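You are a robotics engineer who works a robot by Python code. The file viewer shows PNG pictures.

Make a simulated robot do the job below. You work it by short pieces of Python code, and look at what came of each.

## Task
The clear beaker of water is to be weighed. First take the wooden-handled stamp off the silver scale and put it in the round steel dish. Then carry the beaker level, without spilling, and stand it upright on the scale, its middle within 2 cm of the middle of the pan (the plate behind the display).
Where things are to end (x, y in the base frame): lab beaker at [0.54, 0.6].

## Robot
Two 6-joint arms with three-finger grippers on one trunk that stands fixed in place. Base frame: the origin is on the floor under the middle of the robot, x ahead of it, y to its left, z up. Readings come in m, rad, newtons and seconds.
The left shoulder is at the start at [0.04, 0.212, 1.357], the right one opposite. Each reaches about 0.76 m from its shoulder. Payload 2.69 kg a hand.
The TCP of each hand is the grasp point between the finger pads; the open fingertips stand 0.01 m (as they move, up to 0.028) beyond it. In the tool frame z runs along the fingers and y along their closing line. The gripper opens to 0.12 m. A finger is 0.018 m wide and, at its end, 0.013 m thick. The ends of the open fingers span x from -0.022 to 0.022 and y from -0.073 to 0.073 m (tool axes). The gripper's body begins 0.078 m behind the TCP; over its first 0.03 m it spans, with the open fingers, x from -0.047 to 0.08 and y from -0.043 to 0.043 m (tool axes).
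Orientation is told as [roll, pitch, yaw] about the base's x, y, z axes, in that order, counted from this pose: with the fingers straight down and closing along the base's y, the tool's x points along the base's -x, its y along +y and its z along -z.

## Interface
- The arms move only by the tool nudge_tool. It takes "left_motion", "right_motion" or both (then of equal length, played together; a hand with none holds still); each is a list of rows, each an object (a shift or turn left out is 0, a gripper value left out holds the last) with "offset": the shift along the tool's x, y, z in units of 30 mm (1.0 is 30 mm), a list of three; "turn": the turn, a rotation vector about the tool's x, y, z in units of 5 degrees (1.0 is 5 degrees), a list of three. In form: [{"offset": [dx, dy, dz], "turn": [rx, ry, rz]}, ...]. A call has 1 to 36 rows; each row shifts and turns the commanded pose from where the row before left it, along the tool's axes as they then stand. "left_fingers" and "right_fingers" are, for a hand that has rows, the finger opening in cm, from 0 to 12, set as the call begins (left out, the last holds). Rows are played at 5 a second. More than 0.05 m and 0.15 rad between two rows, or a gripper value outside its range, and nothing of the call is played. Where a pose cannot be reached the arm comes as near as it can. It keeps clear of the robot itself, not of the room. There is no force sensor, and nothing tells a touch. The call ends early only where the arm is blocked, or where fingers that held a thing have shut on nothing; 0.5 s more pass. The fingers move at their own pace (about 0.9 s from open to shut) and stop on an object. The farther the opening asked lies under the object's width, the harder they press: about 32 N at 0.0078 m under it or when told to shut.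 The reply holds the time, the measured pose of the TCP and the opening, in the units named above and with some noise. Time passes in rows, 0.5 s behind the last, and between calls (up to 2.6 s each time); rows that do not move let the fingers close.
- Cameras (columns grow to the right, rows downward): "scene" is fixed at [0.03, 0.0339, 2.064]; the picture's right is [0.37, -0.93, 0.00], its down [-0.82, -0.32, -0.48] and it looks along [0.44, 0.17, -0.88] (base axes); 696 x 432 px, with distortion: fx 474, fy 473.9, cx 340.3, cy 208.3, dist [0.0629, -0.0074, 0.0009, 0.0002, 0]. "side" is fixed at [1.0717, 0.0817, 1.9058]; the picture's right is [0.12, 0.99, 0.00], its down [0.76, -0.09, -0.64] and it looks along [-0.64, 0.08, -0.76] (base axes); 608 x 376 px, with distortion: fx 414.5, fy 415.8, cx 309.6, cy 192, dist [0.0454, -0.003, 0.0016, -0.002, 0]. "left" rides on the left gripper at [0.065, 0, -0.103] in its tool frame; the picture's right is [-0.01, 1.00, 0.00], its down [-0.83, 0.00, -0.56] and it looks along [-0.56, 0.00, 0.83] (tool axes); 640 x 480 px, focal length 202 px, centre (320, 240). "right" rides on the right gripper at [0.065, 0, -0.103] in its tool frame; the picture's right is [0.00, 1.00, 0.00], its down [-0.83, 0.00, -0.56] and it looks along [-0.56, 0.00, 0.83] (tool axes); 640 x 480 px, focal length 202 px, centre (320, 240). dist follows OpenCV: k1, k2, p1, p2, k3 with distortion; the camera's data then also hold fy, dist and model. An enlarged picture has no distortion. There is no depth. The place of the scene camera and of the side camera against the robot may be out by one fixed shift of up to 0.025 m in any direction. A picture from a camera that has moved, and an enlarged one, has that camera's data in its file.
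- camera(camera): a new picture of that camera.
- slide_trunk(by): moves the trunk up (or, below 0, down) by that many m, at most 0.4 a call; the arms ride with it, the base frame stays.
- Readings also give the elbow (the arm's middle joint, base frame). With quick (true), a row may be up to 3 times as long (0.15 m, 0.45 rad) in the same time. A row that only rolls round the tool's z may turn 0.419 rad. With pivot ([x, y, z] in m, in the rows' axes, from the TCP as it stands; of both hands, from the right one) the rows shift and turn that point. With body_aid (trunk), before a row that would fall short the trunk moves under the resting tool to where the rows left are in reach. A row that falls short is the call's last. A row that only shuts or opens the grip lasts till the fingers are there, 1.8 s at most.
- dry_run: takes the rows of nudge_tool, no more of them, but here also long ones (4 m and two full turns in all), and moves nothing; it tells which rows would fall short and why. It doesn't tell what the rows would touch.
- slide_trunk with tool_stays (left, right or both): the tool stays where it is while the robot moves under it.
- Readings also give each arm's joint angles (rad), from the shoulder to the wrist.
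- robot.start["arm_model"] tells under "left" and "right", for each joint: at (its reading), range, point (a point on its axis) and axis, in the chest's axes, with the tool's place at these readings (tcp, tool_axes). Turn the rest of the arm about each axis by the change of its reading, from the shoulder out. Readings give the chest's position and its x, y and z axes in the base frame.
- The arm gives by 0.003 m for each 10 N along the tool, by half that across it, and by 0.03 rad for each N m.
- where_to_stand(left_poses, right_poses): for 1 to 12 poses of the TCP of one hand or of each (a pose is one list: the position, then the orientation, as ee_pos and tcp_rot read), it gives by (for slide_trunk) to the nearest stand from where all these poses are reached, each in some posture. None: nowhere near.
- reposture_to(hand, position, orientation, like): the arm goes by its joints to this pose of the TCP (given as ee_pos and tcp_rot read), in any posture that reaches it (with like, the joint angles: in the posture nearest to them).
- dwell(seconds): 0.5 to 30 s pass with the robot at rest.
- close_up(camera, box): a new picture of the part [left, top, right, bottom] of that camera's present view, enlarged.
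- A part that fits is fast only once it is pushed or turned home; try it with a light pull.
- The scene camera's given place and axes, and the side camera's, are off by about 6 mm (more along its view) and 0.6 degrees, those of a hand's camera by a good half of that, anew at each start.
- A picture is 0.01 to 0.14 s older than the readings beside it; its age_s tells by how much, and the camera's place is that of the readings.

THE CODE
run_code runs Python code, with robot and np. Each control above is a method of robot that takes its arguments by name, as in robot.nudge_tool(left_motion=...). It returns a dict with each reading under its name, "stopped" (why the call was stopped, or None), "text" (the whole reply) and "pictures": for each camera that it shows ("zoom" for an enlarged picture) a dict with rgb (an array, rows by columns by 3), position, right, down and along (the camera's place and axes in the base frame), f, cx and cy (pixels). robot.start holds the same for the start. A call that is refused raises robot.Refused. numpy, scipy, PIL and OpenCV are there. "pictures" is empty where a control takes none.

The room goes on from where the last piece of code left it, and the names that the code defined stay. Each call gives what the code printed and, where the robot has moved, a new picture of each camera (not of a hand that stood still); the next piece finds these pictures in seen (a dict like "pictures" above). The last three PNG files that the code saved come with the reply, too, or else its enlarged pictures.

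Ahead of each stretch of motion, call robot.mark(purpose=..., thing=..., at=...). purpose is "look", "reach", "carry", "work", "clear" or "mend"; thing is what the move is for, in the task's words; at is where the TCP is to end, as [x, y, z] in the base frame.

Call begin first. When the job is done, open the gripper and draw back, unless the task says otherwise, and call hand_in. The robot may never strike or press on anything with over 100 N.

Request:
begin()

```text
The code runs in /workdir/runs/start0.
time: 0.0
left_ee_pos: [0.2073, 0.7113, 1.2059]
left_tcp_rot: [0.0, -0.001, 0.0]
left_finger_gap: 0.12
left_joint angles: [-0.543, 1.852, 0.0, 0.452, 2.176, -1.557, -1.045]
left_elbow: [0.104, 0.4944, 1.4118]
right_ee_pos: [0.5207, -0.3868, 1.1376]
right_tcp_rot: [-0.001, 0.001, 0.002]
right_finger_gap: 0.1199
right_joint angles: [1.185, 0.375, 0.0, 0.805, 0.154, -2.011, -0.284]
right_elbow: [0.3046, -0.321, 1.2806]
trunk travel left (down, up): [-0.484, 0.014]
chest position: [-0.0014, -0.0001, 1.3571]
chest axes: [[1.0, 0.0, -0.0002], [0.0, 1.0, -0.0002], [0.0002, 0.0002, 1.0]]
at 0 s; pictures: scene, right, left, side
```

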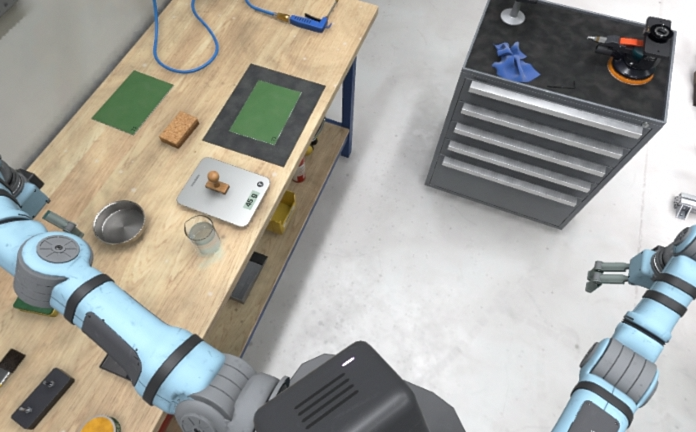

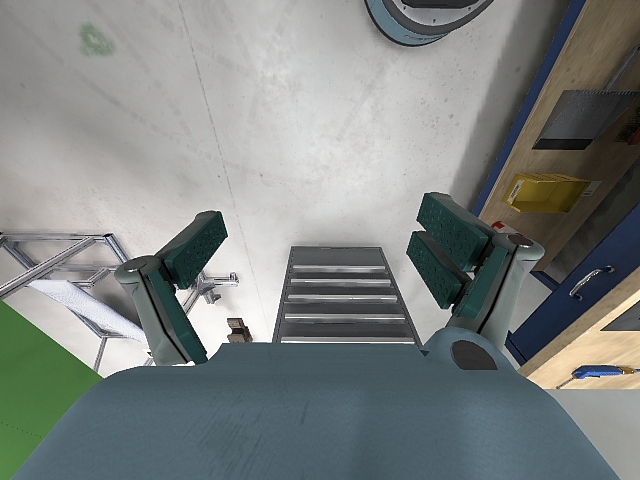

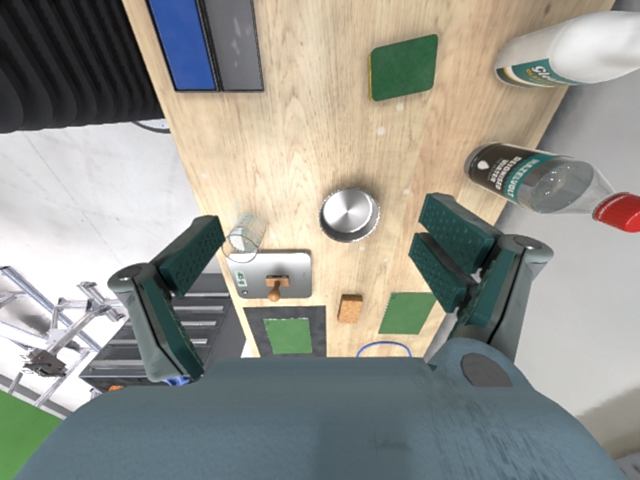

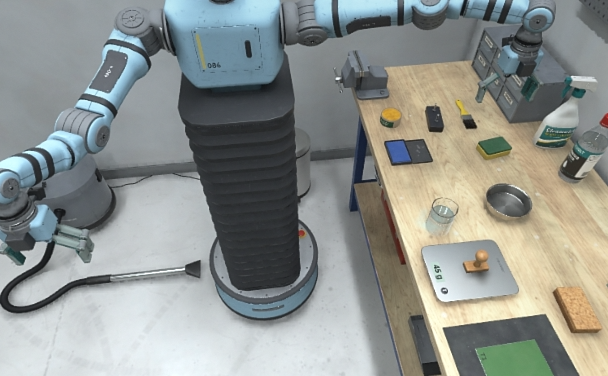

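```python
from PIL import Image
import json
print(robot.start.keys())
print(robot.start['arm_model'])
for k,p in robot.start['pictures'].items():
    print(k,{a:b for a,b in p.items() if a!='rgb'})
Z={}
def cu(cam,box,name):
    r=robot.close_up(camera=cam,box=box)
    p=r['pictures']['zoom']; Z[name]=p
    Image.fromarray(p['rgb']).save(name+'.png')
    print(name,p['rgb'].shape,{a:b for a,b in p.items() if a!='rgb'})
    return p
cu('scene',[160,145,290,270],'s1')
cu('side',[410,180,545,315],'d1')
cu('left',[205,170,395,320],'l1')
```

```text
dict_keys(['stopped', 'text', 'time', 'left_ee_pos', 'left_tcp_rot', 'left_finger_gap', 'left_joint angles', 'left_elbow', 'right_ee_pos', 'right_tcp_rot', 'right_finger_gap', 'right_joint angles', 'right_elbow', 'trunk travel left (down, up)', 'chest position', 'chest axes', 'pictures', 'arm_model'])
{'left': {'at': [-0.54332, 1.85197, 0.0, 0.45169, 2.17573, -1.55701, -1.04458], 'range': [[-1.15192, 2.96706], [-0.40143, 2.56563], [0.0, 0.0], [0.03491, 2.51327], [-2.86234, 2.86234], [-2.00713, 2.00713], [-3.00197, 3.00197]], 'point': [[0.0398, 0.1471, 0.0001], [0.0398, 0.2118, 0.0001], [0.0524, 0.2963, 0.0211], [0.1056, 0.4934, 0.0555], [0.1244, 0.5711, 0.0704], [0.206, 0.7115, 0.0685], [0.2061, 0.7116, 0.0135]], 'axis': [[0.0, -1.0, -0.0002], [0.856, 0.0001, -0.5169], [0.0, 0.0, 0.0], [-0.4966, 0.2777, -0.8224], [-0.5027, -0.8644, 0.0117], [0.8644, -0.5028, -0.0002], [-0.0008, -0.0019, 1.0]], 'slides': [False, False, False, False, False, False, False], 'tcp': [0.2062, 0.7119, -0.1519], 'tool_axes': [[-1.0, 0.0007, -0.0008], [0.0007, 1.0, 0.0019], [0.0008, 0.0019, -1.0]]}, 'right': {'at': [1.18595, 0.37525, 0.0, 0.80425, 0.15307, -2.0101, -0.28431], 'range': [[-1.15192, 2.96706], [-0.40143, 2.56563], [0.0, 0.0], [0.03491, 2.51327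], [-2.86234, 2.86234], [-2.00713, 2.00713], [-3.00197, 3.00197]], 'point': [[0.0398, -0.1476, 0.0001], [0.0398, -0.2123, 0.0001], [0.1156, -0.2446, -0.0307], [0.303, -0.3197, -0.0766], [0.3794, -0.3465, -0.0689], [0.5204, -0.3878, 0.0002], [0.5205, -0.3878, -0.0548]], 'axis': [[0.0, -1.0, -0.0002], [-0.3753, 0.0002, -0.9269], [0.0, 0.0, 0.0], [-0.3397, -0.9304, 0.1374], [0.8685, -0.2543, 0.4254], [-0.2807, -0.9598, -0.0007], [0.0004, 0.0006, -1.0]], 'slides': [False, False, False, False, False, False, False], 'tcp': [0.5205, -0.3877, -0.2202], 'tool_axes': [[-1.0, 0.0002, -0.0004], [0.0002, 1.0, 0.0006], [0.0004, 0.0006, -1.0]]}}
scene {'position': array([0.03  , 0.0339, 2.064 ]), 'right': array([ 0.3652, -0.9309,  0.    ]), 'down': array([-0.8184, -0.321 , -0.4766]), 'along': array([ 0.4437,  0.174 , -0.8791]), 'f': 474.0, 'cx': 340.3, 'cy': 208.3, 'fy': 473.9, 'dist': array([ 0.0629, -0.0074,  0.0009,  0.0002,  0.    ]), 'model': 'radial', 'age_s': 0.109}
right {'position': array([ 0.457 , -0.3874,  1.2395]), 'right': array([-5.5e-03,  1.0e+00, -4.0e-04]), 'down': array([0.8312, 0.0049, 0.556 ]), 'along': array([ 0.556 ,  0.0027, -0.8312]), 'f': 202.5, 'cx': 320.0, 'cy': 240.0, 'age_s': 0.141}
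left {'position': array([0.1413, 0.7134, 1.3071]), 'right': array([0.0062, 1.    , 0.0015]), 'down': array([ 0.8305, -0.006 ,  0.5571]), 'along': array([ 0.5571, -0.0022, -0.8305]), 'f': 202.5, 'cx': 320.0, 'cy': 240.0, 'age_s': 0.121}
side {'position': array([1.0717, 0.0817, 1.9058]), 'right': array([0.1212, 0.9926, 0.    ]), 'down': array([ 0.7588, -0.0926, -0.6447]), 'along': array([-0.6399,  0.0781, -0.7644]), 'f': 414.5, 'cx': 309.6, 'cy': 192.0, 'fy': 415.8, 'dist': array([ 0.0454, -0.003 ,  0.0016, -0.002 ,  0.    ]), 'model': 'radial', 'age_s': 0.112}
s1 (434, 696, 3) {'position': array([0.03  , 0.0339, 2.064 ]), 'right': array([ 0.3652, -0.9309,  0.    ]), 'down': array([-0.8184, -0.321 , -0.4766]), 'along': array([ 0.4437,  0.174 , -0.8791]), 'f': 1649.6, 'cx': 746.3, 'cy': 219.9, 'age_s': 0.109}
d1 (378, 608, 3) {'position': array([1.0717, 0.0817, 1.9058]), 'right': array([0.1212, 0.9926, 0.    ]), 'down': array([ 0.7588, -0.0926, -0.6447]), 'along': array([-0.6399,  0.0781, -0.7644]), 'f': 1170.0, 'cx': -165.8, 'cy': 33.9, 'age_s': 0.112}
l1 (480, 640, 3) {'position': array([0.1413, 0.7134, 1.3071]), 'right': array([0.0062, 1.    , 0.0015]), 'down': array([ 0.8305, -0.006 ,  0.5571]), 'along': array([ 0.5571, -0.0022, -0.8305]), 'f': 648.2, 'cx': 384.0, 'cy': 224.0, 'age_s': 0.121}
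at 0 s; pictures: s1.png, d1.png, l1.png
```

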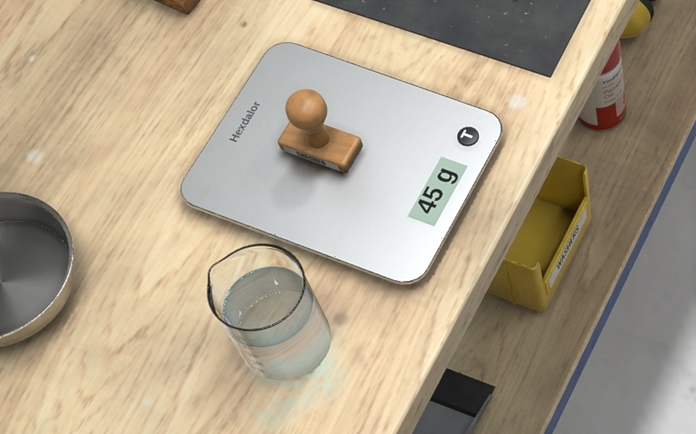

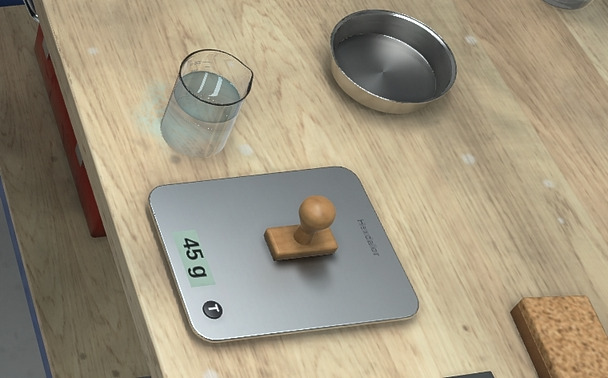

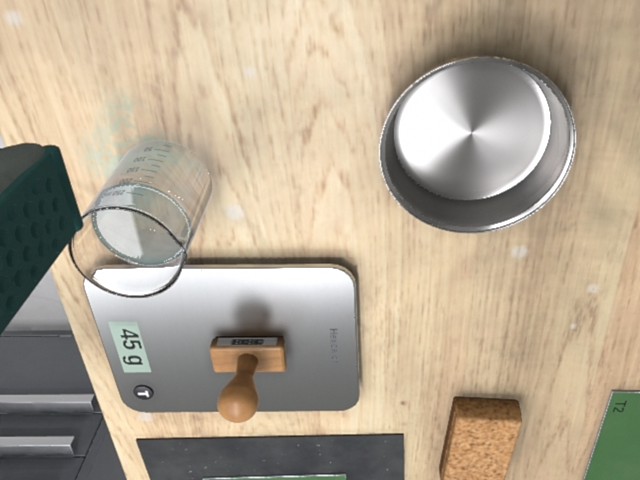

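```python
def ray(p,uv):
    d=p['along']+p['right']*(uv[0]-p['cx'])/p['f']+p['down']*(uv[1]-p['cy'])/p.get('fy',p['f'])
    return np.array(p['position']),d/np.linalg.norm(d)
def tri(obs):
    A=np.zeros((3,3));b=np.zeros(3);R=[]
    for n,uv in obs:
        o,d=ray(Z[n],uv);M=np.eye(3)-np.outer(d,d);A+=M;b+=M@o;R.append((o,M))
    x=np.linalg.solve(A,b)
    return x.round(4),[round(float(np.linalg.norm(M@(x-o))),4) for o,M in R]
def onz(n,uv,z):
    o,d=ray(Z[n],uv);return (o+d*(z-o[2])/d[2]).round(4)
print('knob',tri([('s1',(306,108)),('d1',(316,212)),('l1',(238,402))]))
print('T',tri([('s1',(467,136)),('d1',(212,309)),('l1',(144,392))]))
print('dish c',tri([('d1',(385,72)),('l1',(473,132))]))
print('spot',tri([('s1',(34,157)),('d1',(469,159)),('l1',(519,251))]))
print('spot',tri([('d1',(246,149)),('l1',(234,212))]))
cu('scene',[80,185,160,255],'s2')
cu('scene',[170,205,240,265],'s3')
cu('side',[415,190,475,245],'d2')
```

```text
knob (array([0.5487, 0.6019, 0.9615]), [0.0095, 0.0035, 0.0082])
T (array([0.6035, 0.4977, 0.9005]), [0.0091, 0.0045, 0.0082])
dish c (array([0.347 , 0.7803, 0.8871]), [0.0045, 0.0045])
spot (array([0.4621, 0.8306, 0.88  ]), [0.0103, 0.0026, 0.0092])
spot (array([0.4202, 0.5976, 0.877 ]), [0.0044, 0.0044])
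s2 (434, 696, 3) {'position': array([0.03  , 0.0339, 2.064 ]), 'right': array([ 0.3652, -0.9309,  0.    ]), 'down': array([-0.8184, -0.321 , -0.4766]), 'along': array([ 0.4437,  0.174 , -0.8791]), 'f': 2965.9, 'cx': 1707.4, 'cy': 144.8, 'age_s': 0.109}
s3 (434, 696, 3) {'position': array([0.03  , 0.0339, 2.064 ]), 'right': array([ 0.3652, -0.9309,  0.    ]), 'down': array([-0.8184, -0.321 , -0.4766]), 'along': array([ 0.4437,  0.174 , -0.8791]), 'f': 3438.7, 'cx': 1323.3, 'cy': 24.2, 'age_s': 0.109}
d2 (378, 608, 3) {'position': array([1.0717, 0.0817, 1.9058]), 'right': array([0.1212, 0.9926, 0.    ]), 'down': array([ 0.7588, -0.0926, -0.6447]), 'along': array([-0.6399,  0.0781, -0.7644]), 'f': 2861.0, 'cx': -627.0, 'cy': 14.5, 'age_s': 0.112}
at 0 s; pictures: s2.png, s3.png, d2.png
```

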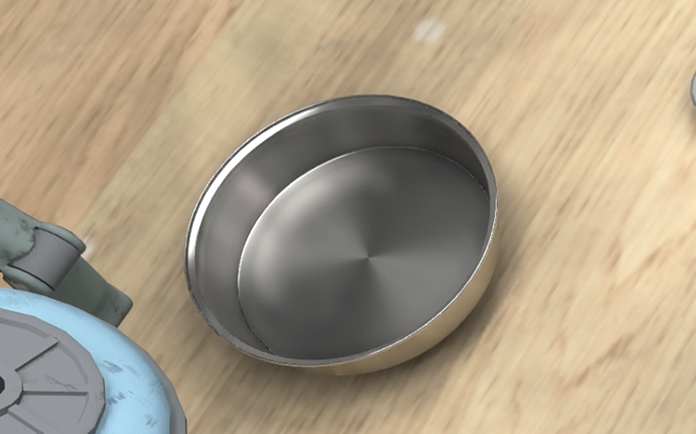

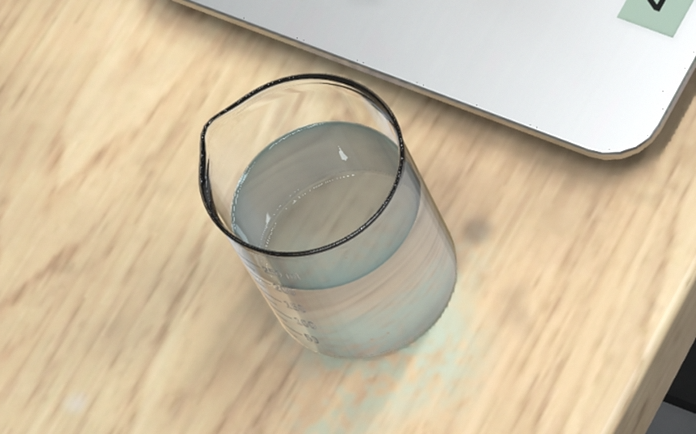

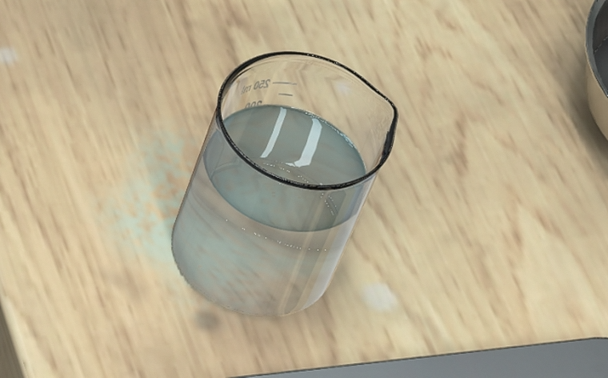

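```python
cu('scene',[185,155,255,215],'s4')
cu('side',[450,235,510,290],'d3')
cu('left',[215,205,325,310],'l2')
```

```text
s4 (434, 696, 3) {'position': array([0.03  , 0.0339, 2.064 ]), 'right': array([ 0.3652, -0.9309,  0.    ]), 'down': array([-0.8184, -0.321 , -0.4766]), 'along': array([ 0.4437,  0.174 , -0.8791]), 'f': 3438.7, 'cx': 1216.3, 'cy': 385.6, 'age_s': 0.109}
d3 (378, 608, 3) {'position': array([1.0717, 0.0817, 1.9058]), 'right': array([0.1212, 0.9926, 0.    ]), 'down': array([ 0.7588, -0.0926, -0.6447]), 'along': array([-0.6399,  0.0781, -0.7644]), 'f': 2865.2, 'cx': -865.5, 'cy': -292.7, 'age_s': 0.112}
l2 (480, 640, 3) {'position': array([0.1413, 0.7134, 1.3071]), 'right': array([0.0062, 1.    , 0.0015]), 'down': array([ 0.8305, -0.006 ,  0.5571]), 'along': array([ 0.5571, -0.0022, -0.8305]), 'f': 925.9, 'cx': 548.6, 'cy': 160.0, 'age_s': 0.121}
at 0 s; pictures: s4.png, d3.png, l2.png
```

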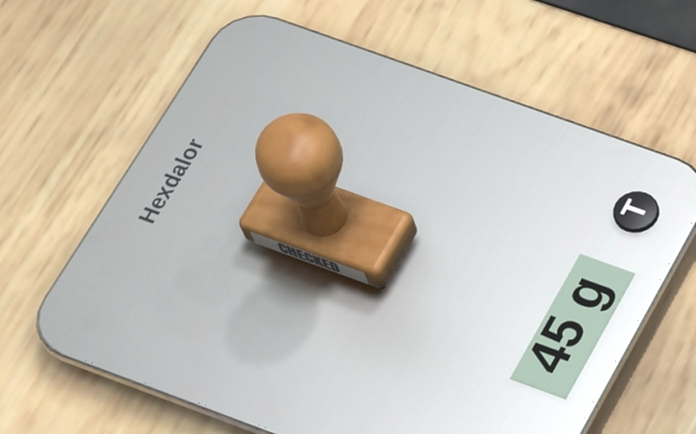

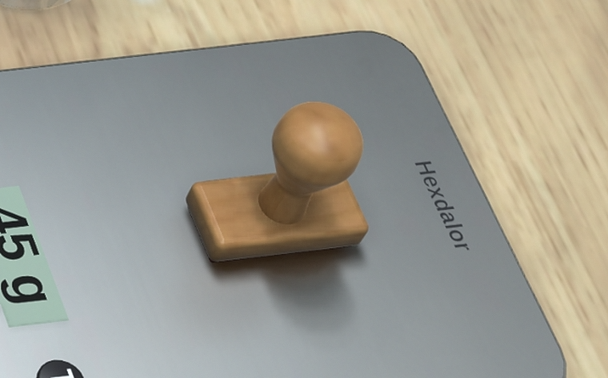

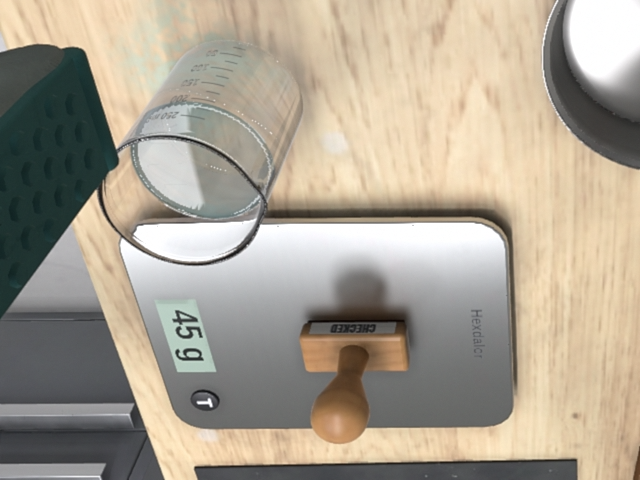

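```python
cu('side',[465,0,575,115],'d4')
cu('side',[0,165,110,275],'d5')
cu('scene',[575,215,696,320],'s5')
```

```text
d4 (378, 608, 3) {'position': array([1.0717, 0.0817, 1.9058]), 'right': array([0.1212, 0.9926, 0.    ]), 'down': array([ 0.7588, -0.0926, -0.6447]), 'along': array([-0.6399,  0.0781, -0.7644]), 'f': 1379.4, 'cx': -387.2, 'cy': 629.9, 'age_s': 0.112}
d5 (378, 608, 3) {'position': array([1.0717, 0.0817, 1.9058]), 'right': array([0.1212, 0.9926, 0.    ]), 'down': array([ 0.7588, -0.0926, -0.6447]), 'along': array([-0.6399,  0.0781, -0.7644]), 'f': 1446.6, 'cx': 1073.1, 'cy': 93.4, 'age_s': 0.112}
s5 (434, 696, 3) {'position': array([0.03  , 0.0339, 2.064 ]), 'right': array([ 0.3652, -0.9309,  0.    ]), 'down': array([-0.8184, -0.321 , -0.4766]), 'along': array([ 0.4437,  0.174 , -0.8791]), 'f': 1992.1, 'cx': -798.3, 'cy': -26.5, 'age_s': 0.109}
at 0 s; pictures: d4.png, d5.png, s5.png
```

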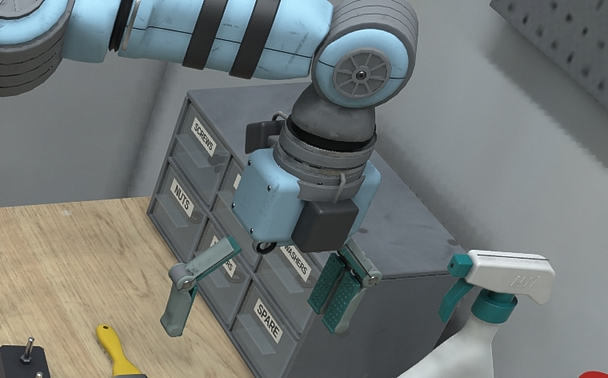

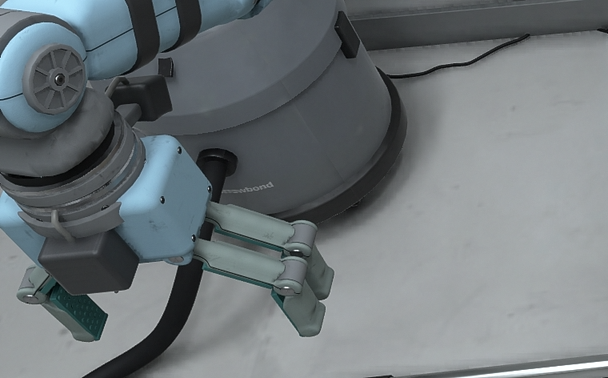

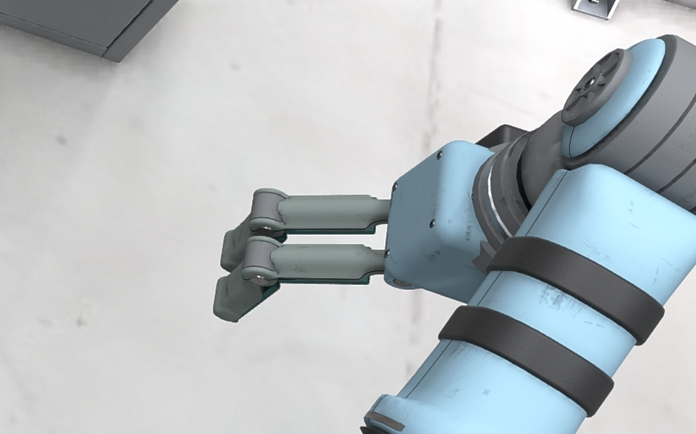

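```python
from scipy.spatial.transform import Rotation as Ro, Slerp
from scipy.optimize import least_squares
R0=np.diag([-1.,1,-1])
def rpy2R(r): return Ro.from_euler('xyz',r).as_matrix()@R0
def R2rpy(R): return Ro.from_matrix(R@R0.T).as_euler('xyz')
S=robot.start
ch=np.array(S['chest position'])
def camof(n): return {'s':0,'d':1,'l':2}[n[0]]
def corr(n,c):
    p=Z[n];k=camof(n)
    Rm=np.array([p['right'],p['down'],p['along']]).T
    pos=np.array(p['position'])+Rm@c[3+6*k:6+6*k]+(c[:3] if k<2 else 0)
    return pos,Rm@Ro.from_rotvec(c[6+6*k:9+6*k]).as_matrix()
def proj(n,X,c):
    pos,Rm=corr(n,c);p=Z[n];q=(np.asarray(X)-pos)@Rm
    return np.stack([p['cx']+p['f']*q[...,0]/q[...,2],p['cy']+p['f']*q[...,1]/q[...,2]],-1)
def onzc(n,uv,z,c):
    pos,Rm=corr(n,c);p=Z[n];d=Rm@np.array([(uv[0]-p['cx'])/p['f'],(uv[1]-p['cy'])/p['f'],1])
    return pos+d*(z-pos[2])/d[2]
PTS={'knob':[('s4',(299,155)),('d3',(317.5,145)),('l2',(340,414))],
 'T':[('s4',(636,210)),('d1',(212,309)),('l2',(205,401))],
 'dish':[('s2',(368,259)),('d1',(385,72)),('l1',(473,132))],
 'sp1':[('s2',(428,30)),('d1',(469,159)),('l1',(519,251))],
 'sp2':[('d2',(378,297)),('l2',(335,143))],
 'sp3':[('s1',(517,102)),('l2',(207,436))],
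 'dispA':[('s4',(511,378)),('d1',(196,230)),('l2',(196,299))],
 'dispB':[('s4',(581,254)),('d3',(68,320)),('l2',(216,372))],
 'dispC':[('s4',(635,273)),('d3',(10,326)),('l2',(177,372))],
 'spout':[('s3',(206,123)),('d2',(396,105))],
}
pl=np.array(S['left_ee_pos']);pr=np.array(S['right_ee_pos'])
RIMS={'brim':[('s3',[(300,76),(360,88),(402,150),(380,212),(330,246),(280,254),(225,228),(203,185)]),
              ('d2',[(290,54),(240,68),(218,110),(250,163),(320,187),(365,177),(340,67)]),
              ('l2',[(170,135),(225,155),(265,205),(245,245),(195,264),(140,246),(105,208)])],
      'drim':[('s2',[(365,95),(290,115),(215,172),(185,255),(215,332),(310,367),(420,330),(480,265),(499,195),(460,120)]),
              ('d1',[(375,10),(331,42),(457,70),(410,104),(356,85),(430,27)]),
              ('l1',[(490,56),(379,158),(475,232),(577,135),(420,78),(545,205)])]}
def solve(PTS,RIMS,known=True):
    names=list(PTS)
    x0=np.concatenate([np.zeros(21),[0.045],[0.39,0.54,0.975,0.035],[0.347,0.78,0.92,0.07]]+[tri(PTS[k])[0] for k in names])
    def res(x):
        c=x[:21];r=[c[:3]/0.012]
        for k in range(3):
            s=1 if k<2 else 0.55
            r+= [c[3+6*k:6+6*k]/(np.array([.004,.004,.006])*s),c[6+6*k:9+6*k]/(0.007*s)]
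        def e(n,X,uv,sig):
            dist=np.linalg.norm(X-Z[n]['position'])
            return (proj(n,X,c)-uv)/Z[n]['f']*dist/sig
        h=x[21]
        r+=[e('d4',ch+[0.206,0.7115,0.0685]+h*np.array([0.8644,-0.5028,0]),(360,75),0.002),
            e('d5',ch+[0.5204,-0.3878,0.0002]+h*np.array([0.2807,0.9598,0]),(60,79),0.002),
            e('d5',pr+R0@[-0.013,0.073,0.01],(312,335),0.003),
            e('s5',pr+R0@[0.013,0.073,0.01],(222,315),0.004),
            e('d4',pl+R0@[0,-0.07,0.01],(171,329),0.003)]
        for j,k in enumerate(RIMS):
            q=x[22+4*j:26+4*j]
            for n,l in RIMS[k]:
                r.append([(np.linalg.norm(onzc(n,uv,q[2],c)[:2]-q[:2])-q[3])/0.0015 for uv in l])
        for i,k in enumerate(names):
            X=x[30+3*i:33+3*i]
            for n,uv in PTS[k]: r.append(e(n,X,uv,0.001))
        return np.concatenate(r)
    s=least_squares(res,x0);x=s.x
    sd=np.sqrt(np.diag(np.linalg.inv(s.jac.T@s.jac)))
    print('cost',s.cost,len(s.fun),'c',x[:21].round(4),'h',x[21])
    print('brim',x[22:26].round(4),sd[22:26].round(4),'drim',x[26:30].round(4))
    for i,k in enumerate(names): print(k,x[30+3*i:33+3*i].round(4),sd[30+3*i:33+3*i].round(4))
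    return x
X=solve(PTS,RIMS);C=X[:21]
```

```text
cost 17.36512753350245 129 c [-0.0144  0.0057 -0.0119  0.0023 -0.0025  0.0025  0.0019  0.0093 -0.0097
  0.0012 -0.003   0.0101  0.0029 -0.0009  0.004  -0.0011  0.0004  0.002
  0.0009  0.0001 -0.0001] h 0.045142170187450634
brim [0.3843 0.5496 0.9766 0.0345] [0.0017 0.0016 0.0022 0.0003] drim [0.3415 0.7732 0.9239 0.0646]
knob [0.5383 0.5968 0.9627] [0.0018 0.0018 0.0025]
T [0.5928 0.4933 0.9044] [0.0018 0.0018 0.0027]
dish [0.3412 0.7739 0.8947] [0.002  0.0023 0.0029]
sp1 [0.4526 0.8202 0.8833] [0.0021 0.0025 0.0029]
sp2 [0.4129 0.5954 0.8839] [0.002  0.0018 0.0027]
sp3 [0.647  0.4777 0.8867] [0.0023 0.0019 0.0032]
dispA [0.509  0.5055 0.9022] [0.0018 0.0017 0.0026]
dispB [0.5679 0.505  0.9031] [0.0018 0.0018 0.0027]
dispC [0.5677 0.4816 0.9037] [0.0018 0.0017 0.0027]
spout [0.3844 0.5864 0.9807] [0.0019 0.0018 0.0026]
at 0 s; pictures: none, as the robot has not moved
```

```python
print('scale edges')
for n,l in [('l2',[(300,223),(513,330),(350,428),(145,330)]),('s1',[(290,243),(222,113),(390,75),(466,203)]),('d1',[(250,175),(388,240),(300,330),(168,262)])]:
    print(n,[onzc(n,uv,0.903,C)[:2].round(4) for uv in l])
print('stamp base',[onzc('l2',uv,0.921,C)[:2].round(4) for uv in [(300,335),(408,335),(409,370),(305,371)]])
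print('knob d',87/3438.7*np.linalg.norm(X[30:33]-Z['s4']['position']),89/2865*np.linalg.norm(X[30:33]-Z['d3']['position']))
# dish floor circle and water level
def fitc(obs,x0):
    f=lambda q:[np.linalg.norm(onzc(n,uv,q[2],C)[:2]-q[:2])-q[3] for n,l in obs for uv in l]
    s=least_squares(f,x0);return s.x.round(4),np.abs(s.fun).max().round(4)
print('dish floor',fitc([('s2',[(239,275),(262,208),(330,161),(400,146),(460,165),(255,335)]),('l1',[(395,140),(420,185),(470,199),(520,180),(550,125)]),('d1',[(380,34),(420,52),(438,85),(343,52)])],[0.34,0.77,0.89,0.055]))
print('water',fitc([('s3',[(232,205),(260,153),(320,122),(380,133),(419,195),(385,265),(310,290)]),('d2',[(205,155),(240,210),(305,232),(365,180),(330,122),(275,105)]),('l2',[(132,155),(185,103),(250,130),(273,175),(210,217)])],[0.384,0.55,0.94,0.033]))
AM=S['arm_model']['left']
q0=np.array(AM['at']);PT=np.array(AM['point']);AX=np.array(AM['axis']);RG=np.array(AM['range'])
def fk(q):
    Rm=np.eye(3);t=np.zeros(3);pts=[]
    for i in range(7):
        pts.append(Rm@PT[i]+t)
        if i==2: continue
        Ri=Ro.from_rotvec(AX[i]/np.linalg.norm(AX[i])*(q[i]-q0[i])).as_matrix()
        t=t+Rm@(PT[i]-Ri@PT[i]);Rm=Rm@Ri
    return Rm@np.array(AM['tcp'])+t,Rm@np.array(AM['tool_axes']).T,np.array(pts)
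IDX=[0,1,3,4,5,6]
def ik(p,Rm,cz,qi):
    c=np.array([0,0,cz])
    def full(v):
        q=np.zeros(7);q[IDX]=v;return q
    def f(v):
        a,b,_=fk(full(v));return np.concatenate([a+c-p,0.2*Ro.from_matrix(b@Rm.T).as_rotvec()])
    s=least_squares(f,np.clip(np.array(qi)[IDX],RG[IDX,0]+1e-4,RG[IDX,1]-1e-4),bounds=(RG[IDX,0],RG[IDX,1]))
    q=full(s.x);return q,np.linalg.norm(s.fun),fk(q)[2]+c
def ori(psi,tilt,roll=0):
    return Ro.from_euler('z',psi,degrees=True).as_matrix()@Ro.from_euler('y',-tilt,degrees=True).as_matrix()@R0@Ro.from_euler('z',roll,degrees=True).as_matrix()
rng=np.random.default_rng(0)
def allik(p,Rm,cz):
    out=[]
    for k in range(14):
        q,e,pts=ik(p,Rm,cz,q0 if k==0 else rng.uniform(RG[:,0],RG[:,1]))
        if e<1e-3 and not any(np.abs(q-o[0]).max()<0.05 for o in out): out.append((q,pts))
    return out
for cz in (1.357,1.25,1.18):
  for nm,p in [('stamp',[0.538,0.597,0.963]),('dish',[0.341,0.773,0.95]),('beak',[0.384,0.55,0.94])]:
    for tilt in (35,45,55):
        o=allik(np.array(p),ori(48,tilt),cz)
        print(cz,nm,tilt,[(a.round(2).tolist(),b[3].round(2).tolist()) for a,b in o])
```

```text
scale edges
l2 [array([0.4529, 0.5748]), array([0.5342, 0.6893]), array([0.6206, 0.5812]), array([0.5325, 0.47  ])]
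s1 [array([0.4528, 0.5794]), array([0.5377, 0.6897]), array([0.6224, 0.5801]), array([0.5367, 0.4678])]
d1 [array([0.4553, 0.5794]), array([0.5434, 0.6845]), array([0.6223, 0.5656]), array([0.54  , 0.4681])]
stamp base [array([0.5197, 0.5684]), array([0.5202, 0.6302]), array([0.5486, 0.6282]), array([0.5489, 0.5668])]
knob d 0.033831012707022594 0.03726829134473969
dish floor (array([0.3423, 0.7743, 0.8975, 0.0526]), np.float64(0.0053))
water (array([0.3841, 0.5488, 0.9454, 0.0326]), np.float64(0.0012))
1.357 stamp 35 []
1.357 stamp 45 [([0.84, 0.54, 0.0, 0.36, -0.05, -0.57, 0.59], [0.25, 0.36, 1.21])]
1.357 stamp 55 [([0.66, 0.52, 0.0, 0.57, -0.29, -0.51, 0.88], [0.22, 0.36, 1.17])]
1.357 dish 35 []
1.357 dish 45 []
1.357 dish 55 []
1.357 beak 35 [([-0.02, 0.81, 0.0, 1.51, 0.34, -1.1, 0.92], [0.06, 0.42, 1.16]), ([-0.02, 0.81, 0.0, 1.51, -2.8, 1.1, -2.22], [0.06, 0.42, 1.15])]
1.357 beak 45 [([-0.11, 0.76, 0.0, 1.56, 0.08, -0.98, 1.08], [0.04, 0.41, 1.14])]
1.357 beak 55 [([-0.16, 0.68, 0.0, 1.56, -0.22, -0.87, 1.25], [0.03, 0.4, 1.13])]
1.25 stamp 35 [([0.92, 0.64, 0.0, 0.73, 0.15, -1.17, 0.4], [0.24, 0.39, 1.13])]
1.25 stamp 45 [([0.71, 0.65, 0.0, 0.99, 0.1, -1.1, 0.55], [0.21, 0.39, 1.09])]
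1.25 stamp 55 [([0.57, 0.64, 0.0, 1.12, -0.03, -0.97, 0.7], [0.19, 0.39, 1.07])]
1.25 dish 35 [([0.55, 1.14, 0.0, 0.52, 0.94, -0.91, -0.09], [0.13, 0.48, 1.16])]
1.25 dish 45 [([0.05, 1.24, 0.0, 0.85, 1.1, -0.62, 0.26], [0.07, 0.49, 1.16]), ([0.05, 1.24, 0.0, 0.85, -2.05, 0.62, -2.88], [0.07, 0.49, 1.16])]
1.25 dish 55 [([-0.21, 1.27, 0.0, 0.99, 0.8, -0.35, 0.75], [0.05, 0.49, 1.16]), ([-0.21, 1.27, 0.0, 0.99, -2.34, 0.35, -2.4], [0.05, 0.49, 1.16])]
1.25 beak 35 [([-0.06, 1.14, 0.0, 1.79, 0.6, -1.3, 1.1], [0.06, 0.48, 1.13]), ([-0.87, 2.01, 0.0, 1.79, 0.71, -0.66, 2.02], [0.15, 0.48, 1.31]), ([-0.06, 1.14, 0.0, 1.79, -2.55, 1.3, -2.04], [0.06, 0.48, 1.13]), ([-0.87, 2.01, 0.0, 1.79, -2.44, 0.66, -1.12], [0.15, 0.48, 1.31])]
1.25 beak 45 [([-0.18, 1.12, 0.0, 1.88, 0.35, -1.22, 1.27], [0.04, 0.48, 1.12]), ([-0.96, 2.02, 0.0, 1.88, 0.34, -0.84, 2.39], [0.16, 0.48, 1.3])]
1.25 beak 55 [([-0.25, 1.03, 0.0, 1.92, 0.05, -1.18, 1.36], [0.03, 0.46, 1.1]), ([-1.13, 2.11, 0.0, 1.92, 0.12, -1.06, 2.69], [0.19, 0.46, 1.29])]
1.18 stamp 35 [([1.01, 0.67, 0.0, 0.86, 0.14, -1.37, 0.37], [0.25, 0.39, 1.08])]
1.18 stamp 45 [([-1.11, 2.45, 0.0, 1.12, 1.55, -0.34, 1.53], [0.25, 0.4, 1.26]), ([0.8, 0.69, 0.0, 1.12, 0.13, -1.3, 0.5], [0.22, 0.4, 1.04]), ([-1.11, 2.45, 0.0, 1.12, -1.59, 0.34, -1.62], [0.25, 0.4, 1.26])]
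1.18 stamp 55 [([-1.11, 2.44, 0.0, 1.27, 0.76, -0.47, 2.3], [0.25, 0.4, 1.25]), ([0.64, 0.7, 0.0, 1.27, 0.04, -1.18, 0.63], [0.2, 0.4, 1.02])]
1.18 dish 35 [([-0.96, 1.88, 0.0, 0.73, 2.56, -0.54, -0.11], [0.13, 0.49, 1.21]), ([0.51, 1.26, 0.0, 0.73, 0.97, -1.08, 0.04], [0.11, 0.49, 1.12])]
1.18 dish 45 []
1.18 dish 55 []
1.18 beak 35 [([-0.37, 1.72, 0.0, 1.88, 0.93, -1.02, 1.48], [0.08, 0.5, 1.21]), ([-0.37, 1.72, 0.0, 1.88, -2.21, 1.02, -1.66], [0.08, 0.5, 1.21]), ([-0.09, 1.42, 0.0, 1.88, 0.83, -1.3, 1.23], [0.06, 0.5, 1.13]), ([-0.08, 1.42, 0.0, 1.88, -2.31, 1.3, -1.91], [0.06, 0.5, 1.13])]
1.18 beak 45 []
1.18 beak 55 [([-0.47, 1.57, 0.0, 2.07, 0.29, -1.19, 1.82], [0.06, 0.5, 1.17]), ([-0.47, 1.57, 0.0, 2.07, -2.86, 1.19, -1.32], [0.06, 0.5, 1.17])]
at 0 s; pictures: none, as the robot has not moved
```

```python
def jac(q):
    p,Rm,_=fk(q);J=[]
    for i in IDX:
        d=q.copy();d[i]+=1e-5;a,b,_=fk(d)
        J.append(np.concatenate([(a-p),0.2*Ro.from_matrix(b@Rm.T).as_rotvec()])/1e-5)
    return np.array(J).T
def sv(q):
    J=jac(q);return np.sign(np.linalg.det(J))*np.linalg.svd(J)[1][-1]
print('start',sv(q0))
def box(x,y,z,n=7):
    return np.array(np.meshgrid(np.linspace(*x,n),np.linspace(*y,n),np.linspace(*z,n))).reshape(3,-1).T
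BODY=np.vstack([box((-0.047,0.08),(-0.043,0.043),(-0.108,-0.078)),box((-0.07,0.09),(-0.05,0.05),(-0.16,-0.108)),box((-0.05,0.05),(-0.05,0.05),(-0.27,-0.16))])
def cyl(P,c,r,top):
    dr=np.linalg.norm(P[:,:2]-c,axis=1)-r;dz=P[:,2]-top
    return np.where((dr<0)&(dz<0),np.maximum(dr,dz),np.hypot(np.maximum(dr,0),np.maximum(dz,0))).min()
def clear(p,Rm):
    P=BODY@Rm.T+p
    return dict(beak=round(cyl(P,[0.384,0.55],0.038,0.98),3),dish=round(cyl(P,[0.3415,0.773],0.066,0.926),3),low=round(P[:,2].min(),3))
def trace(p1,R1,p2,R2,cz,q,n=8,show=True):
    sl=Slerp([0,1],Ro.from_matrix([R1,R2]))
    for t in np.linspace(0,1,n+1)[1:]:
        p=np.array(p1)*(1-t)+np.array(p2)*t;Rm=sl(t).as_matrix()
        q,e,pts=ik(p,Rm,cz,q)
        if show: print('  ',p.round(3),q[IDX].round(2),'e',round(e,4),'sv',round(sv(q),3),'elb',pts[3].round(2),{k:float(v) for k,v in clear(p,Rm).items()})
    return q
cz=1.357-0.12
ps=pl+[0,0,-0.12]
for psi,tilt in [(50,38)]:
    Rs=ori(psi,tilt);print(psi,tilt)
    q=trace(ps,R0,[0.505,0.56,1.035],Rs,cz,q0,14)
    print('in');q=trace([0.505,0.56,1.035],Rs,[0.538,0.597,0.963],Rs,cz,q,2)
    print('dish');q=trace([0.538,0.597,1.03],Rs,[0.3415,0.773,1.03],ori(psi+20,tilt),cz,q,4)
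    q=trace([0.3415,0.773,1.03],ori(psi+20,tilt),[0.3415,0.773,0.95],ori(psi+20,tilt),cz,q,2)
for psi in (20,35,50,65):
  for tilt in (35,45):
    for nm,p in [('beak',[0.384,0.55,0.95]),('pan',[0.538,0.6,0.97])]:
        o=allik(np.array(p),ori(psi,tilt),cz)
        print(nm,psi,tilt,[(a[IDX].round(2).tolist(),round(float(sv(a)),3)) for a,b in o if a[5]<0])
```

```text
start -0.008317639383084965
50 38
   [0.229 0.7   1.082] [-0.25  1.79  0.68  1.92 -1.53 -0.8 ] e 0.0 sv -0.013 elb [0.08 0.5  1.29] {'beak': 0.215, 'dish': 0.237, 'low': 1.156}
   [0.25  0.69  1.079] [-0.06  1.72  0.84  1.75 -1.53 -0.6 ] e 0.0 sv -0.012 elb [0.07 0.5  1.28] {'beak': 0.203, 'dish': 0.235, 'low': 1.147}
   [0.271 0.679 1.075] [ 0.09  1.65  0.96  1.6  -1.55 -0.43] e 0.0 sv -0.007 elb [0.07 0.5  1.26] {'beak': 0.192, 'dish': 0.232, 'low': 1.139}
   [0.292 0.668 1.071] [ 0.23  1.57  1.06  1.45 -1.58 -0.28] e 0.0004 sv 0.0 elb [0.07 0.5  1.24] {'beak': 0.182, 'dish': 0.227, 'low': 1.131}
   [0.314 0.657 1.068] [ 0.19  1.57  1.15  1.45 -1.51 -0.13] e 0.0003 sv -0.0 elb [0.07 0.5  1.24] {'beak': 0.169, 'dish': 0.222, 'low': 1.122}
   [0.335 0.646 1.064] [ 0.32  1.47  1.23  1.29 -1.55 -0.  ] e 0.0 sv 0.01 elb [0.08 0.5  1.22] {'beak': 0.155, 'dish': 0.217, 'low': 1.113}
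   [0.356 0.636 1.06 ] [ 0.4   1.38  1.29  1.16 -1.59  0.11] e 0.0 sv 0.019 elb [0.09 0.5  1.2 ] {'beak': 0.139, 'dish': 0.212, 'low': 1.105}
   [0.377 0.625 1.057] [ 0.47  1.29  1.34  1.03 -1.61  0.21] e 0.0 sv 0.027 elb [0.1  0.49 1.18] {'beak': 0.123, 'dish': 0.209, 'low': 1.096}
   [0.399 0.614 1.053] [ 0.53  1.2   1.38  0.9  -1.64  0.29] e 0.0 sv 0.035 elb [0.12 0.49 1.16] {'beak': 0.11, 'dish': 0.207, 'low': 1.088}
   [0.42  0.603 1.05 ] [ 0.59  1.1   1.4   0.76 -1.66  0.36] e 0.0 sv 0.043 elb [0.14 0.47 1.14] {'beak': 0.1, 'dish': 0.209, 'low': 1.079}
   [0.441 0.592 1.046] [ 0.63  1.01  1.41  0.62 -1.67  0.42] e 0.0 sv 0.051 elb [0.15 0.46 1.13] {'beak': 0.093, 'dish': 0.213, 'low': 1.071}
   [0.462 0.582 1.042] [ 0.68  0.91  1.41  0.48 -1.66  0.47] e 0.0 sv 0.059 elb [0.17 0.44 1.11] {'beak': 0.085, 'dish': 0.22, 'low': 1.063}
   [0.484 0.571 1.039] [ 0.72  0.81  1.39  0.34 -1.65  0.52] e 0.0 sv 0.066 elb [0.19 0.42 1.1 ] {'beak': 0.076, 'dish': 0.229, 'low': 1.055}
   [0.505 0.56  1.035] [ 0.76  0.72  1.35  0.2  -1.61  0.57] e 0.0 sv 0.072 elb [0.21 0.4  1.1 ] {'beak': 0.068, 'dish': 0.242, 'low': 1.047}
in
   [0.522 0.578 0.999] [ 0.78  0.68  1.14  0.16 -1.43  0.53] e 0.0 sv 0.068 elb [0.22 0.4  1.1 ] {'beak': 0.032, 'dish': 0.212, 'low': 1.011}
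   [0.538 0.597 0.963] [ 0.87  0.64  0.85  0.11 -1.21  0.48] e 0.0 sv 0.052 elb [0.24 0.39 1.11] {'beak': 0.011, 'dish': 0.187, 'low': 0.975}
dish
   [0.489 0.641 1.03 ] [ 0.85  0.81  1.04  0.23 -1.42  0.49] e 0.0 sv 0.056 elb [0.21 0.42 1.13] {'beak': 0.062, 'dish': 0.181, 'low': 1.042}
   [0.44  0.685 1.03 ] [ 0.74  0.96  1.06  0.35 -1.4   0.56] e 0.0 sv 0.05 elb [0.17 0.45 1.13] {'beak': 0.062, 'dish': 0.151, 'low': 1.042}
   [0.391 0.729 1.03 ] [ 0.64  1.1   1.01  0.48 -1.34  0.6 ] e 0.0 sv 0.041 elb [0.14 0.47 1.15] {'beak': 0.066, 'dish': 0.134, 'low': 1.042}
   [0.342 0.773 1.03 ] [ 0.57  1.2   0.89  0.58 -1.25  0.59] e 0.0 sv 0.03 elb [0.12 0.49 1.16] {'beak': 0.094, 'dish': 0.125, 'low': 1.042}
   [0.342 0.773 0.99 ] [ 0.51  1.16  0.84  0.58 -1.14  0.62] e 0.0 sv 0.032 elb [0.12 0.48 1.15] {'beak': 0.064, 'dish': 0.089, 'low': 1.002}
   [0.342 0.773 0.95 ] [ 0.5   1.1   0.75  0.54 -1.03  0.6 ] e 0.0 sv 0.032 elb [0.13 0.47 1.13] {'beak': 0.045, 'dish': 0.057, 'low': 0.962}
beak 20 35 []
pan 20 35 [([0.93, 0.77, 0.68, 0.58, -1.15, -0.25], 0.036)]
beak 20 45 []
pan 20 45 [([0.67, 0.83, 0.96, 0.72, -0.99, -0.12], 0.053)]
beak 35 35 []
pan 35 35 [([0.9, 0.72, 0.79, 0.36, -1.19, 0.12], 0.045)]
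beak 35 45 []
pan 35 45 [([0.67, 0.76, 1.05, 0.39, -1.07, 0.28], 0.066)]
beak 50 35 [([-0.74, 1.96, 1.82, 0.81, -0.75, 1.89], -0.043), ([-0.03, 1.18, 1.82, 0.64, -1.37, 1.14], 0.038)]
pan 50 35 [([0.96, 0.64, 0.75, 0.12, -1.23, 0.42], 0.043)]
beak 50 45 [([-0.16, 1.17, 1.92, 0.39, -1.3, 1.31], 0.038), ([-0.83, 1.97, 1.92, 0.45, -0.9, 2.24], -0.04)]
pan 50 45 [([0.75, 0.65, 1.01, 0.08, -1.16, 0.56], 0.067)]
beak 65 35 [([-0.88, 2.18, 1.77, 0.98, -0.76, 2.21], -0.054), ([0.18, 0.96, 1.77, 0.41, -1.66, 1.19], 0.053)]
pan 65 35 [([1.11, 0.56, 0.5, -0.14, -1.19, 0.7], 0.023)]
beak 65 45 [([-0.98, 2.24, 1.86, 0.71, -0.92, 2.54], -0.067), ([0.09, 0.9, 1.86, 0.17, -1.62, 1.24], 0.057)]
pan 65 45 [([0.89, 0.55, 0.82, -0.21, -1.21, 0.81], 0.05)]
at 0 s; pictures: none, as the robot has not moved
```

```python
knob=np.array([0.5383,0.5968,0.9627])
qs=np.array([0.87,0.64,0,0.85,0.11,-1.21,0.48])
for cz in (1.237,1.217):
  for psi in (55,60,65):
    for tilt in (35,38,42):
        Rs=ori(psi,tilt);p=knob-0.008*Rs[:,2]
        q,e,pts=ik(p,Rs,cz,qs)
        Rd=ori(psi+8,tilt);pd=np.array([0.3415,0.7735,0.95])-0.008*Rd[:,2]
        q2,e2,_=ik(pd,Rd,cz,qs)
        print(cz,psi,tilt,q[IDX].round(2),round(e,4),round(sv(q),3),{k:float(v) for k,v in clear(p,Rs).items()},'|',q2[IDX].round(2),round(e2,4),round(sv(q2),3),{k:float(v) for k,v in clear(pd,Rd).items()})
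Rs=ori(60,38);pre=knob-0.075*Rs[:,2]+[0,0,0.015]
q,e,_=ik(pre,Rs,1.227,qs);print(pre,q,e)
for t in np.linspace(0,1,8):
    a,b,pts=fk(q0*(1-t)+q*t);print((a+[0,0,1.357]).round(3),b[:,2].round(2))
```

```text
1.237 55 35 [ 0.95  0.61  0.78  0.05 -1.27  0.54] 0.0 0.045 {'beak': 0.021, 'dish': 0.198, 'low': 0.987} | [ 0.48  1.15  0.74  0.71 -1.05  0.42] 0.0 0.029 {'beak': 0.061, 'dish': 0.068, 'low': 0.975}
1.237 55 38 [ 0.88  0.61  0.87  0.04 -1.27  0.57] 0.0 0.053 {'beak': 0.02, 'dish': 0.198, 'low': 0.981} | [ 0.34  1.18  0.84  0.74 -0.99  0.53] 0.0 0.033 {'beak': 0.058, 'dish': 0.065, 'low': 0.969}
1.237 55 42 [ 0.81  0.61  0.97  0.01 -1.24  0.63] 0.0 0.062 {'beak': 0.017, 'dish': 0.197, 'low': 0.973} | [ 0.19  1.21  0.95  0.73 -0.91  0.69] 0.0 0.035 {'beak': 0.055, 'dish': 0.06, 'low': 0.96}
1.237 60 35 [ 1.    0.58  0.71 -0.04 -1.27  0.62] 0.0 0.04 {'beak': 0.03, 'dish': 0.204, 'low': 0.987} | [ 0.54  1.12  0.73  0.6  -1.08  0.51] 0.0 0.03 {'beak': 0.053, 'dish': 0.068, 'low': 0.975}
1.237 60 38 [ 0.93  0.58  0.81 -0.05 -1.27  0.66] 0.0 0.048 {'beak': 0.029, 'dish': 0.204, 'low': 0.981} | [ 0.41  1.14  0.83  0.62 -1.05  0.62] 0.0 0.034 {'beak': 0.049, 'dish': 0.065, 'low': 0.969}
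1.237 60 42 [ 0.85  0.58  0.91 -0.08 -1.26  0.71] 0.0 0.057 {'beak': 0.029, 'dish': 0.203, 'low': 0.973} | [ 0.27  1.17  0.94  0.61 -0.99  0.76] 0.0 0.038 {'beak': 0.044, 'dish': 0.06, 'low': 0.96}
1.237 65 35 [ 1.06  0.56  0.61 -0.12 -1.25  0.71] 0.0 0.032 {'beak': 0.04, 'dish': 0.208, 'low': 0.987} | [ 0.61  1.08  0.69  0.49 -1.12  0.59] 0.0 0.029 {'beak': 0.046, 'dish': 0.068, 'low': 0.975}
1.237 65 38 [ 0.98  0.55  0.72 -0.14 -1.27  0.75] 0.0 0.041 {'beak': 0.04, 'dish': 0.208, 'low': 0.981} | [ 0.49  1.1   0.8   0.51 -1.09  0.69] 0.0 0.034 {'beak': 0.041, 'dish': 0.065, 'low': 0.969}
1.237 65 42 [ 0.91  0.55  0.83 -0.17 -1.26  0.79] 0.0 0.05 {'beak': 0.04, 'dish': 0.209, 'low': 0.973} | [ 0.36  1.12  0.91  0.49 -1.05  0.82] 0.0 0.039 {'beak': 0.034, 'dish': 0.06, 'low': 0.96}
1.217 55 35 [ 0.97  0.62  0.82  0.05 -1.33  0.52] 0.0 0.047 {'beak': 0.021, 'dish': 0.198, 'low': 0.987} | [ 0.48  1.18  0.79  0.72 -1.1   0.43] 0.0 0.029 {'beak': 0.061, 'dish': 0.068, 'low': 0.975}
1.217 55 38 [ 0.91  0.62  0.91  0.04 -1.32  0.56] 0.0 0.055 {'beak': 0.02, 'dish': 0.198, 'low': 0.981} | [ 0.34  1.22  0.89  0.76 -1.04  0.55] 0.0 0.031 {'beak': 0.058, 'dish': 0.065, 'low': 0.969}
1.217 55 42 [ 0.83  0.62  1.01  0.02 -1.3   0.61] 0.0 0.063 {'beak': 0.017, 'dish': 0.197, 'low': 0.973} | [ 0.16  1.27  1.    0.78 -0.94  0.71] 0.0 0.032 {'beak': 0.055, 'dish': 0.06, 'low': 0.96}
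1.217 60 35 [ 1.02  0.59  0.75 -0.04 -1.33  0.61] 0.0 0.042 {'beak': 0.03, 'dish': 0.204, 'low': 0.987} | [ 0.54  1.15  0.78  0.61 -1.14  0.52] 0.0 0.03 {'beak': 0.053, 'dish': 0.068, 'low': 0.975}
1.217 60 38 [ 0.95  0.59  0.85 -0.05 -1.33  0.64] 0.0 0.05 {'beak': 0.029, 'dish': 0.204, 'low': 0.981} | [ 0.41  1.18  0.88  0.64 -1.1   0.63] 0.0 0.033 {'beak': 0.049, 'dish': 0.065, 'low': 0.969}
1.217 60 42 [ 0.87  0.59  0.95 -0.08 -1.31  0.68] 0.0 0.059 {'beak': 0.029, 'dish': 0.203, 'low': 0.973} | [ 0.26  1.21  0.99  0.65 -1.03  0.77] 0.0 0.035 {'beak': 0.044, 'dish': 0.06, 'low': 0.96}
1.217 65 35 [ 1.07  0.56  0.66 -0.12 -1.32  0.69] 0.0 0.035 {'beak': 0.04, 'dish': 0.208, 'low': 0.987} | [ 0.61  1.11  0.75  0.5  -1.18  0.6 ] 0.0 0.03 {'beak': 0.046, 'dish': 0.068, 'low': 0.975}
1.217 65 38 [ 1.    0.56  0.77 -0.13 -1.33  0.72] 0.0 0.044 {'beak': 0.04, 'dish': 0.208, 'low': 0.981} | [ 0.49  1.13  0.85  0.53 -1.15  0.7 ] 0.0 0.034 {'beak': 0.041, 'dish': 0.065, 'low': 0.969}
1.217 65 42 [ 0.93  0.55  0.87 -0.17 -1.32  0.76] 0.0 0.053 {'beak': 0.04, 'dish': 0.209, 'low': 0.973} | [ 0.35  1.16  0.96  0.52 -1.1   0.83] 0.0 0.038 {'beak': 0.034, 'dish': 0.06, 'low': 0.96}
[0.51521269 0.55681161 1.03680081] [ 0.88864907  0.60791982  0.          1.23403259 -0.01724226 -1.66495829
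  0.6511735 ] 4.500740445786558e-12
[0.206 0.712 1.205] [ 0.  0. -1.]
[0.161 0.707 1.144] [-0.09 -0.05 -0.99]
[0.153 0.691 1.083] [-0.16 -0.07 -0.98]
[0.184 0.671 1.034] [-0.19 -0.03 -0.98]
[0.249 0.649 1.008] [-0.15  0.07 -0.99]
[0.338 0.624 1.017] [-0.04  0.22 -0.98]
[0.434 0.593 1.07 ] [ 0.12  0.38 -0.92]
[0.515 0.557 1.167] [ 0.31  0.53 -0.79]
at 0 s; pictures: none, as the robot has not moved
```

```python
def rows_from(poses,p,Rm):
    rows=[]
    for p2,R2 in poses:
        rows.append({'offset':(Rm.T@(p2-p)/0.03).tolist(),'turn':(Ro.from_matrix(Rm.T@R2).as_rotvec(degrees=True)/5).tolist()})
        p,Rm=p2,R2
    return rows
def ease(n):
    t=np.linspace(0,1,n+1)[1:];return 0.25*t+0.75*(0.5-0.5*np.cos(np.pi*t))
def line(p1,R1,p2,R2,n):
    sl=Slerp([0,1],Ro.from_matrix([R1,R2]))
    return [(np.array(p1)*(1-s)+np.array(p2)*s,sl(min(s,1)).as_matrix()) for s in ease(n)]
DZ=0.125
Rs=ori(60,38)
pre=knob-0.075*Rs[:,2]+[0,0,0.012]
preH=pre+[0,0,DZ]
Rst=rpy2R(S['left_tcp_rot'])
path=line(pl,Rst,preH,Rs,14)
q=q0.copy()
for p,Rm in path:
    w=p-0.2204*Rm[:,2]-[0.0384,0.2118,1.357];d=np.linalg.norm(w)
    qa,e,_=ik(p,Rm,1.357,qs);q,eb,_=ik(p,Rm,1.357,q)
    print(p.round(3),qa[IDX].round(2),round(e,4),q[IDX].round(2),round(eb,4))
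rest=[(knob-0.008*Rs[:,2]+[0,0,DZ],Rs),(knob+[0,0,DZ+0.08],Rs),(np.array([0.34,0.77,1.03+DZ]),ori(66,38)),(np.array([0.34,0.77,0.955+DZ]),ori(66,38))]
r=robot.dry_run(left_motion=rows_from(path+rest,pl,Rst));print(r['text'])
```

```text
[0.216 0.707 1.205] [ 1.15  1.31  0.56  0.45 -1.97 -1.07] 0.0 [-0.4   1.83  0.56  2.06 -1.54 -0.93] 0.0
[0.23  0.7   1.202] [ 0.93  1.36  0.7   0.72 -1.96 -0.88] 0.0 [-0.23  1.79  0.7   1.9  -1.53 -0.77] 0.0
[0.249 0.69  1.2  ] [ 0.69  1.41  0.84  1.   -1.88 -0.65] 0.0 [-0.07  1.73  0.84  1.75 -1.53 -0.58] 0.0
[0.273 0.678 1.196] [ 0.46  1.48  0.98  1.23 -1.75 -0.41] 0.0 [ 0.08  1.66  0.98  1.6  -1.54 -0.38] 0.0
[0.3   0.665 1.192] [ 0.33  1.51  1.1   1.32 -1.64 -0.19] 0.0 [ 0.1   1.63  1.1   1.54 -1.49 -0.16] 0.0
[0.33  0.65  1.187] [ 0.41  1.42  1.21  1.19 -1.64  0.01] 0.0 [-0.07  1.72  1.21  1.63 -1.3   0.07] 0.0
[0.361 0.634 1.182] [ 0.51  1.3   1.3   1.01 -1.68  0.18] 0.0 [-0.27  1.84  1.3   1.72 -1.09  0.3 ] 0.0
[0.392 0.618 1.178] [ 0.6   1.17  1.35  0.82 -1.72  0.31] 0.0 [-0.45  1.98  1.35  1.76 -0.9   0.55] 0.0
[0.422 0.603 1.173] [ 0.67  1.03  1.38  0.62 -1.75  0.41] 0.0 [-0.6   2.11  1.38  1.77 -0.76  0.8 ] 0.0
[0.45  0.59  1.169] [ 0.73  0.9   1.37  0.43 -1.75  0.49] 0.0 [-0.72  2.24  1.37  1.76 -0.66  1.04] 0.0
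[0.474 0.578 1.165] [ 0.78  0.79  1.34  0.27 -1.73  0.54] 0.0 [-0.82  2.35  1.34  1.76 -0.61  1.24] 0.0
[0.493 0.568 1.162] [ 0.82  0.7   1.3   0.13 -1.7   0.59] 0.0 [-0.9   2.44  1.3   1.77 -0.59  1.38] 0.0
[0.507 0.561 1.16 ] [ 0.85  0.64  1.26  0.04 -1.67  0.63] 0.0 [-0.96  2.5   1.26  1.78 -0.58  1.47] 0.0
[0.515 0.557 1.159] [ 0.87  0.61  1.23 -0.01 -1.65  0.66] 0.0 [-0.99  2.53  1.23  1.8  -0.58  1.52] 0.0
every row is in reach
at 0 s; pictures: scene, side
```

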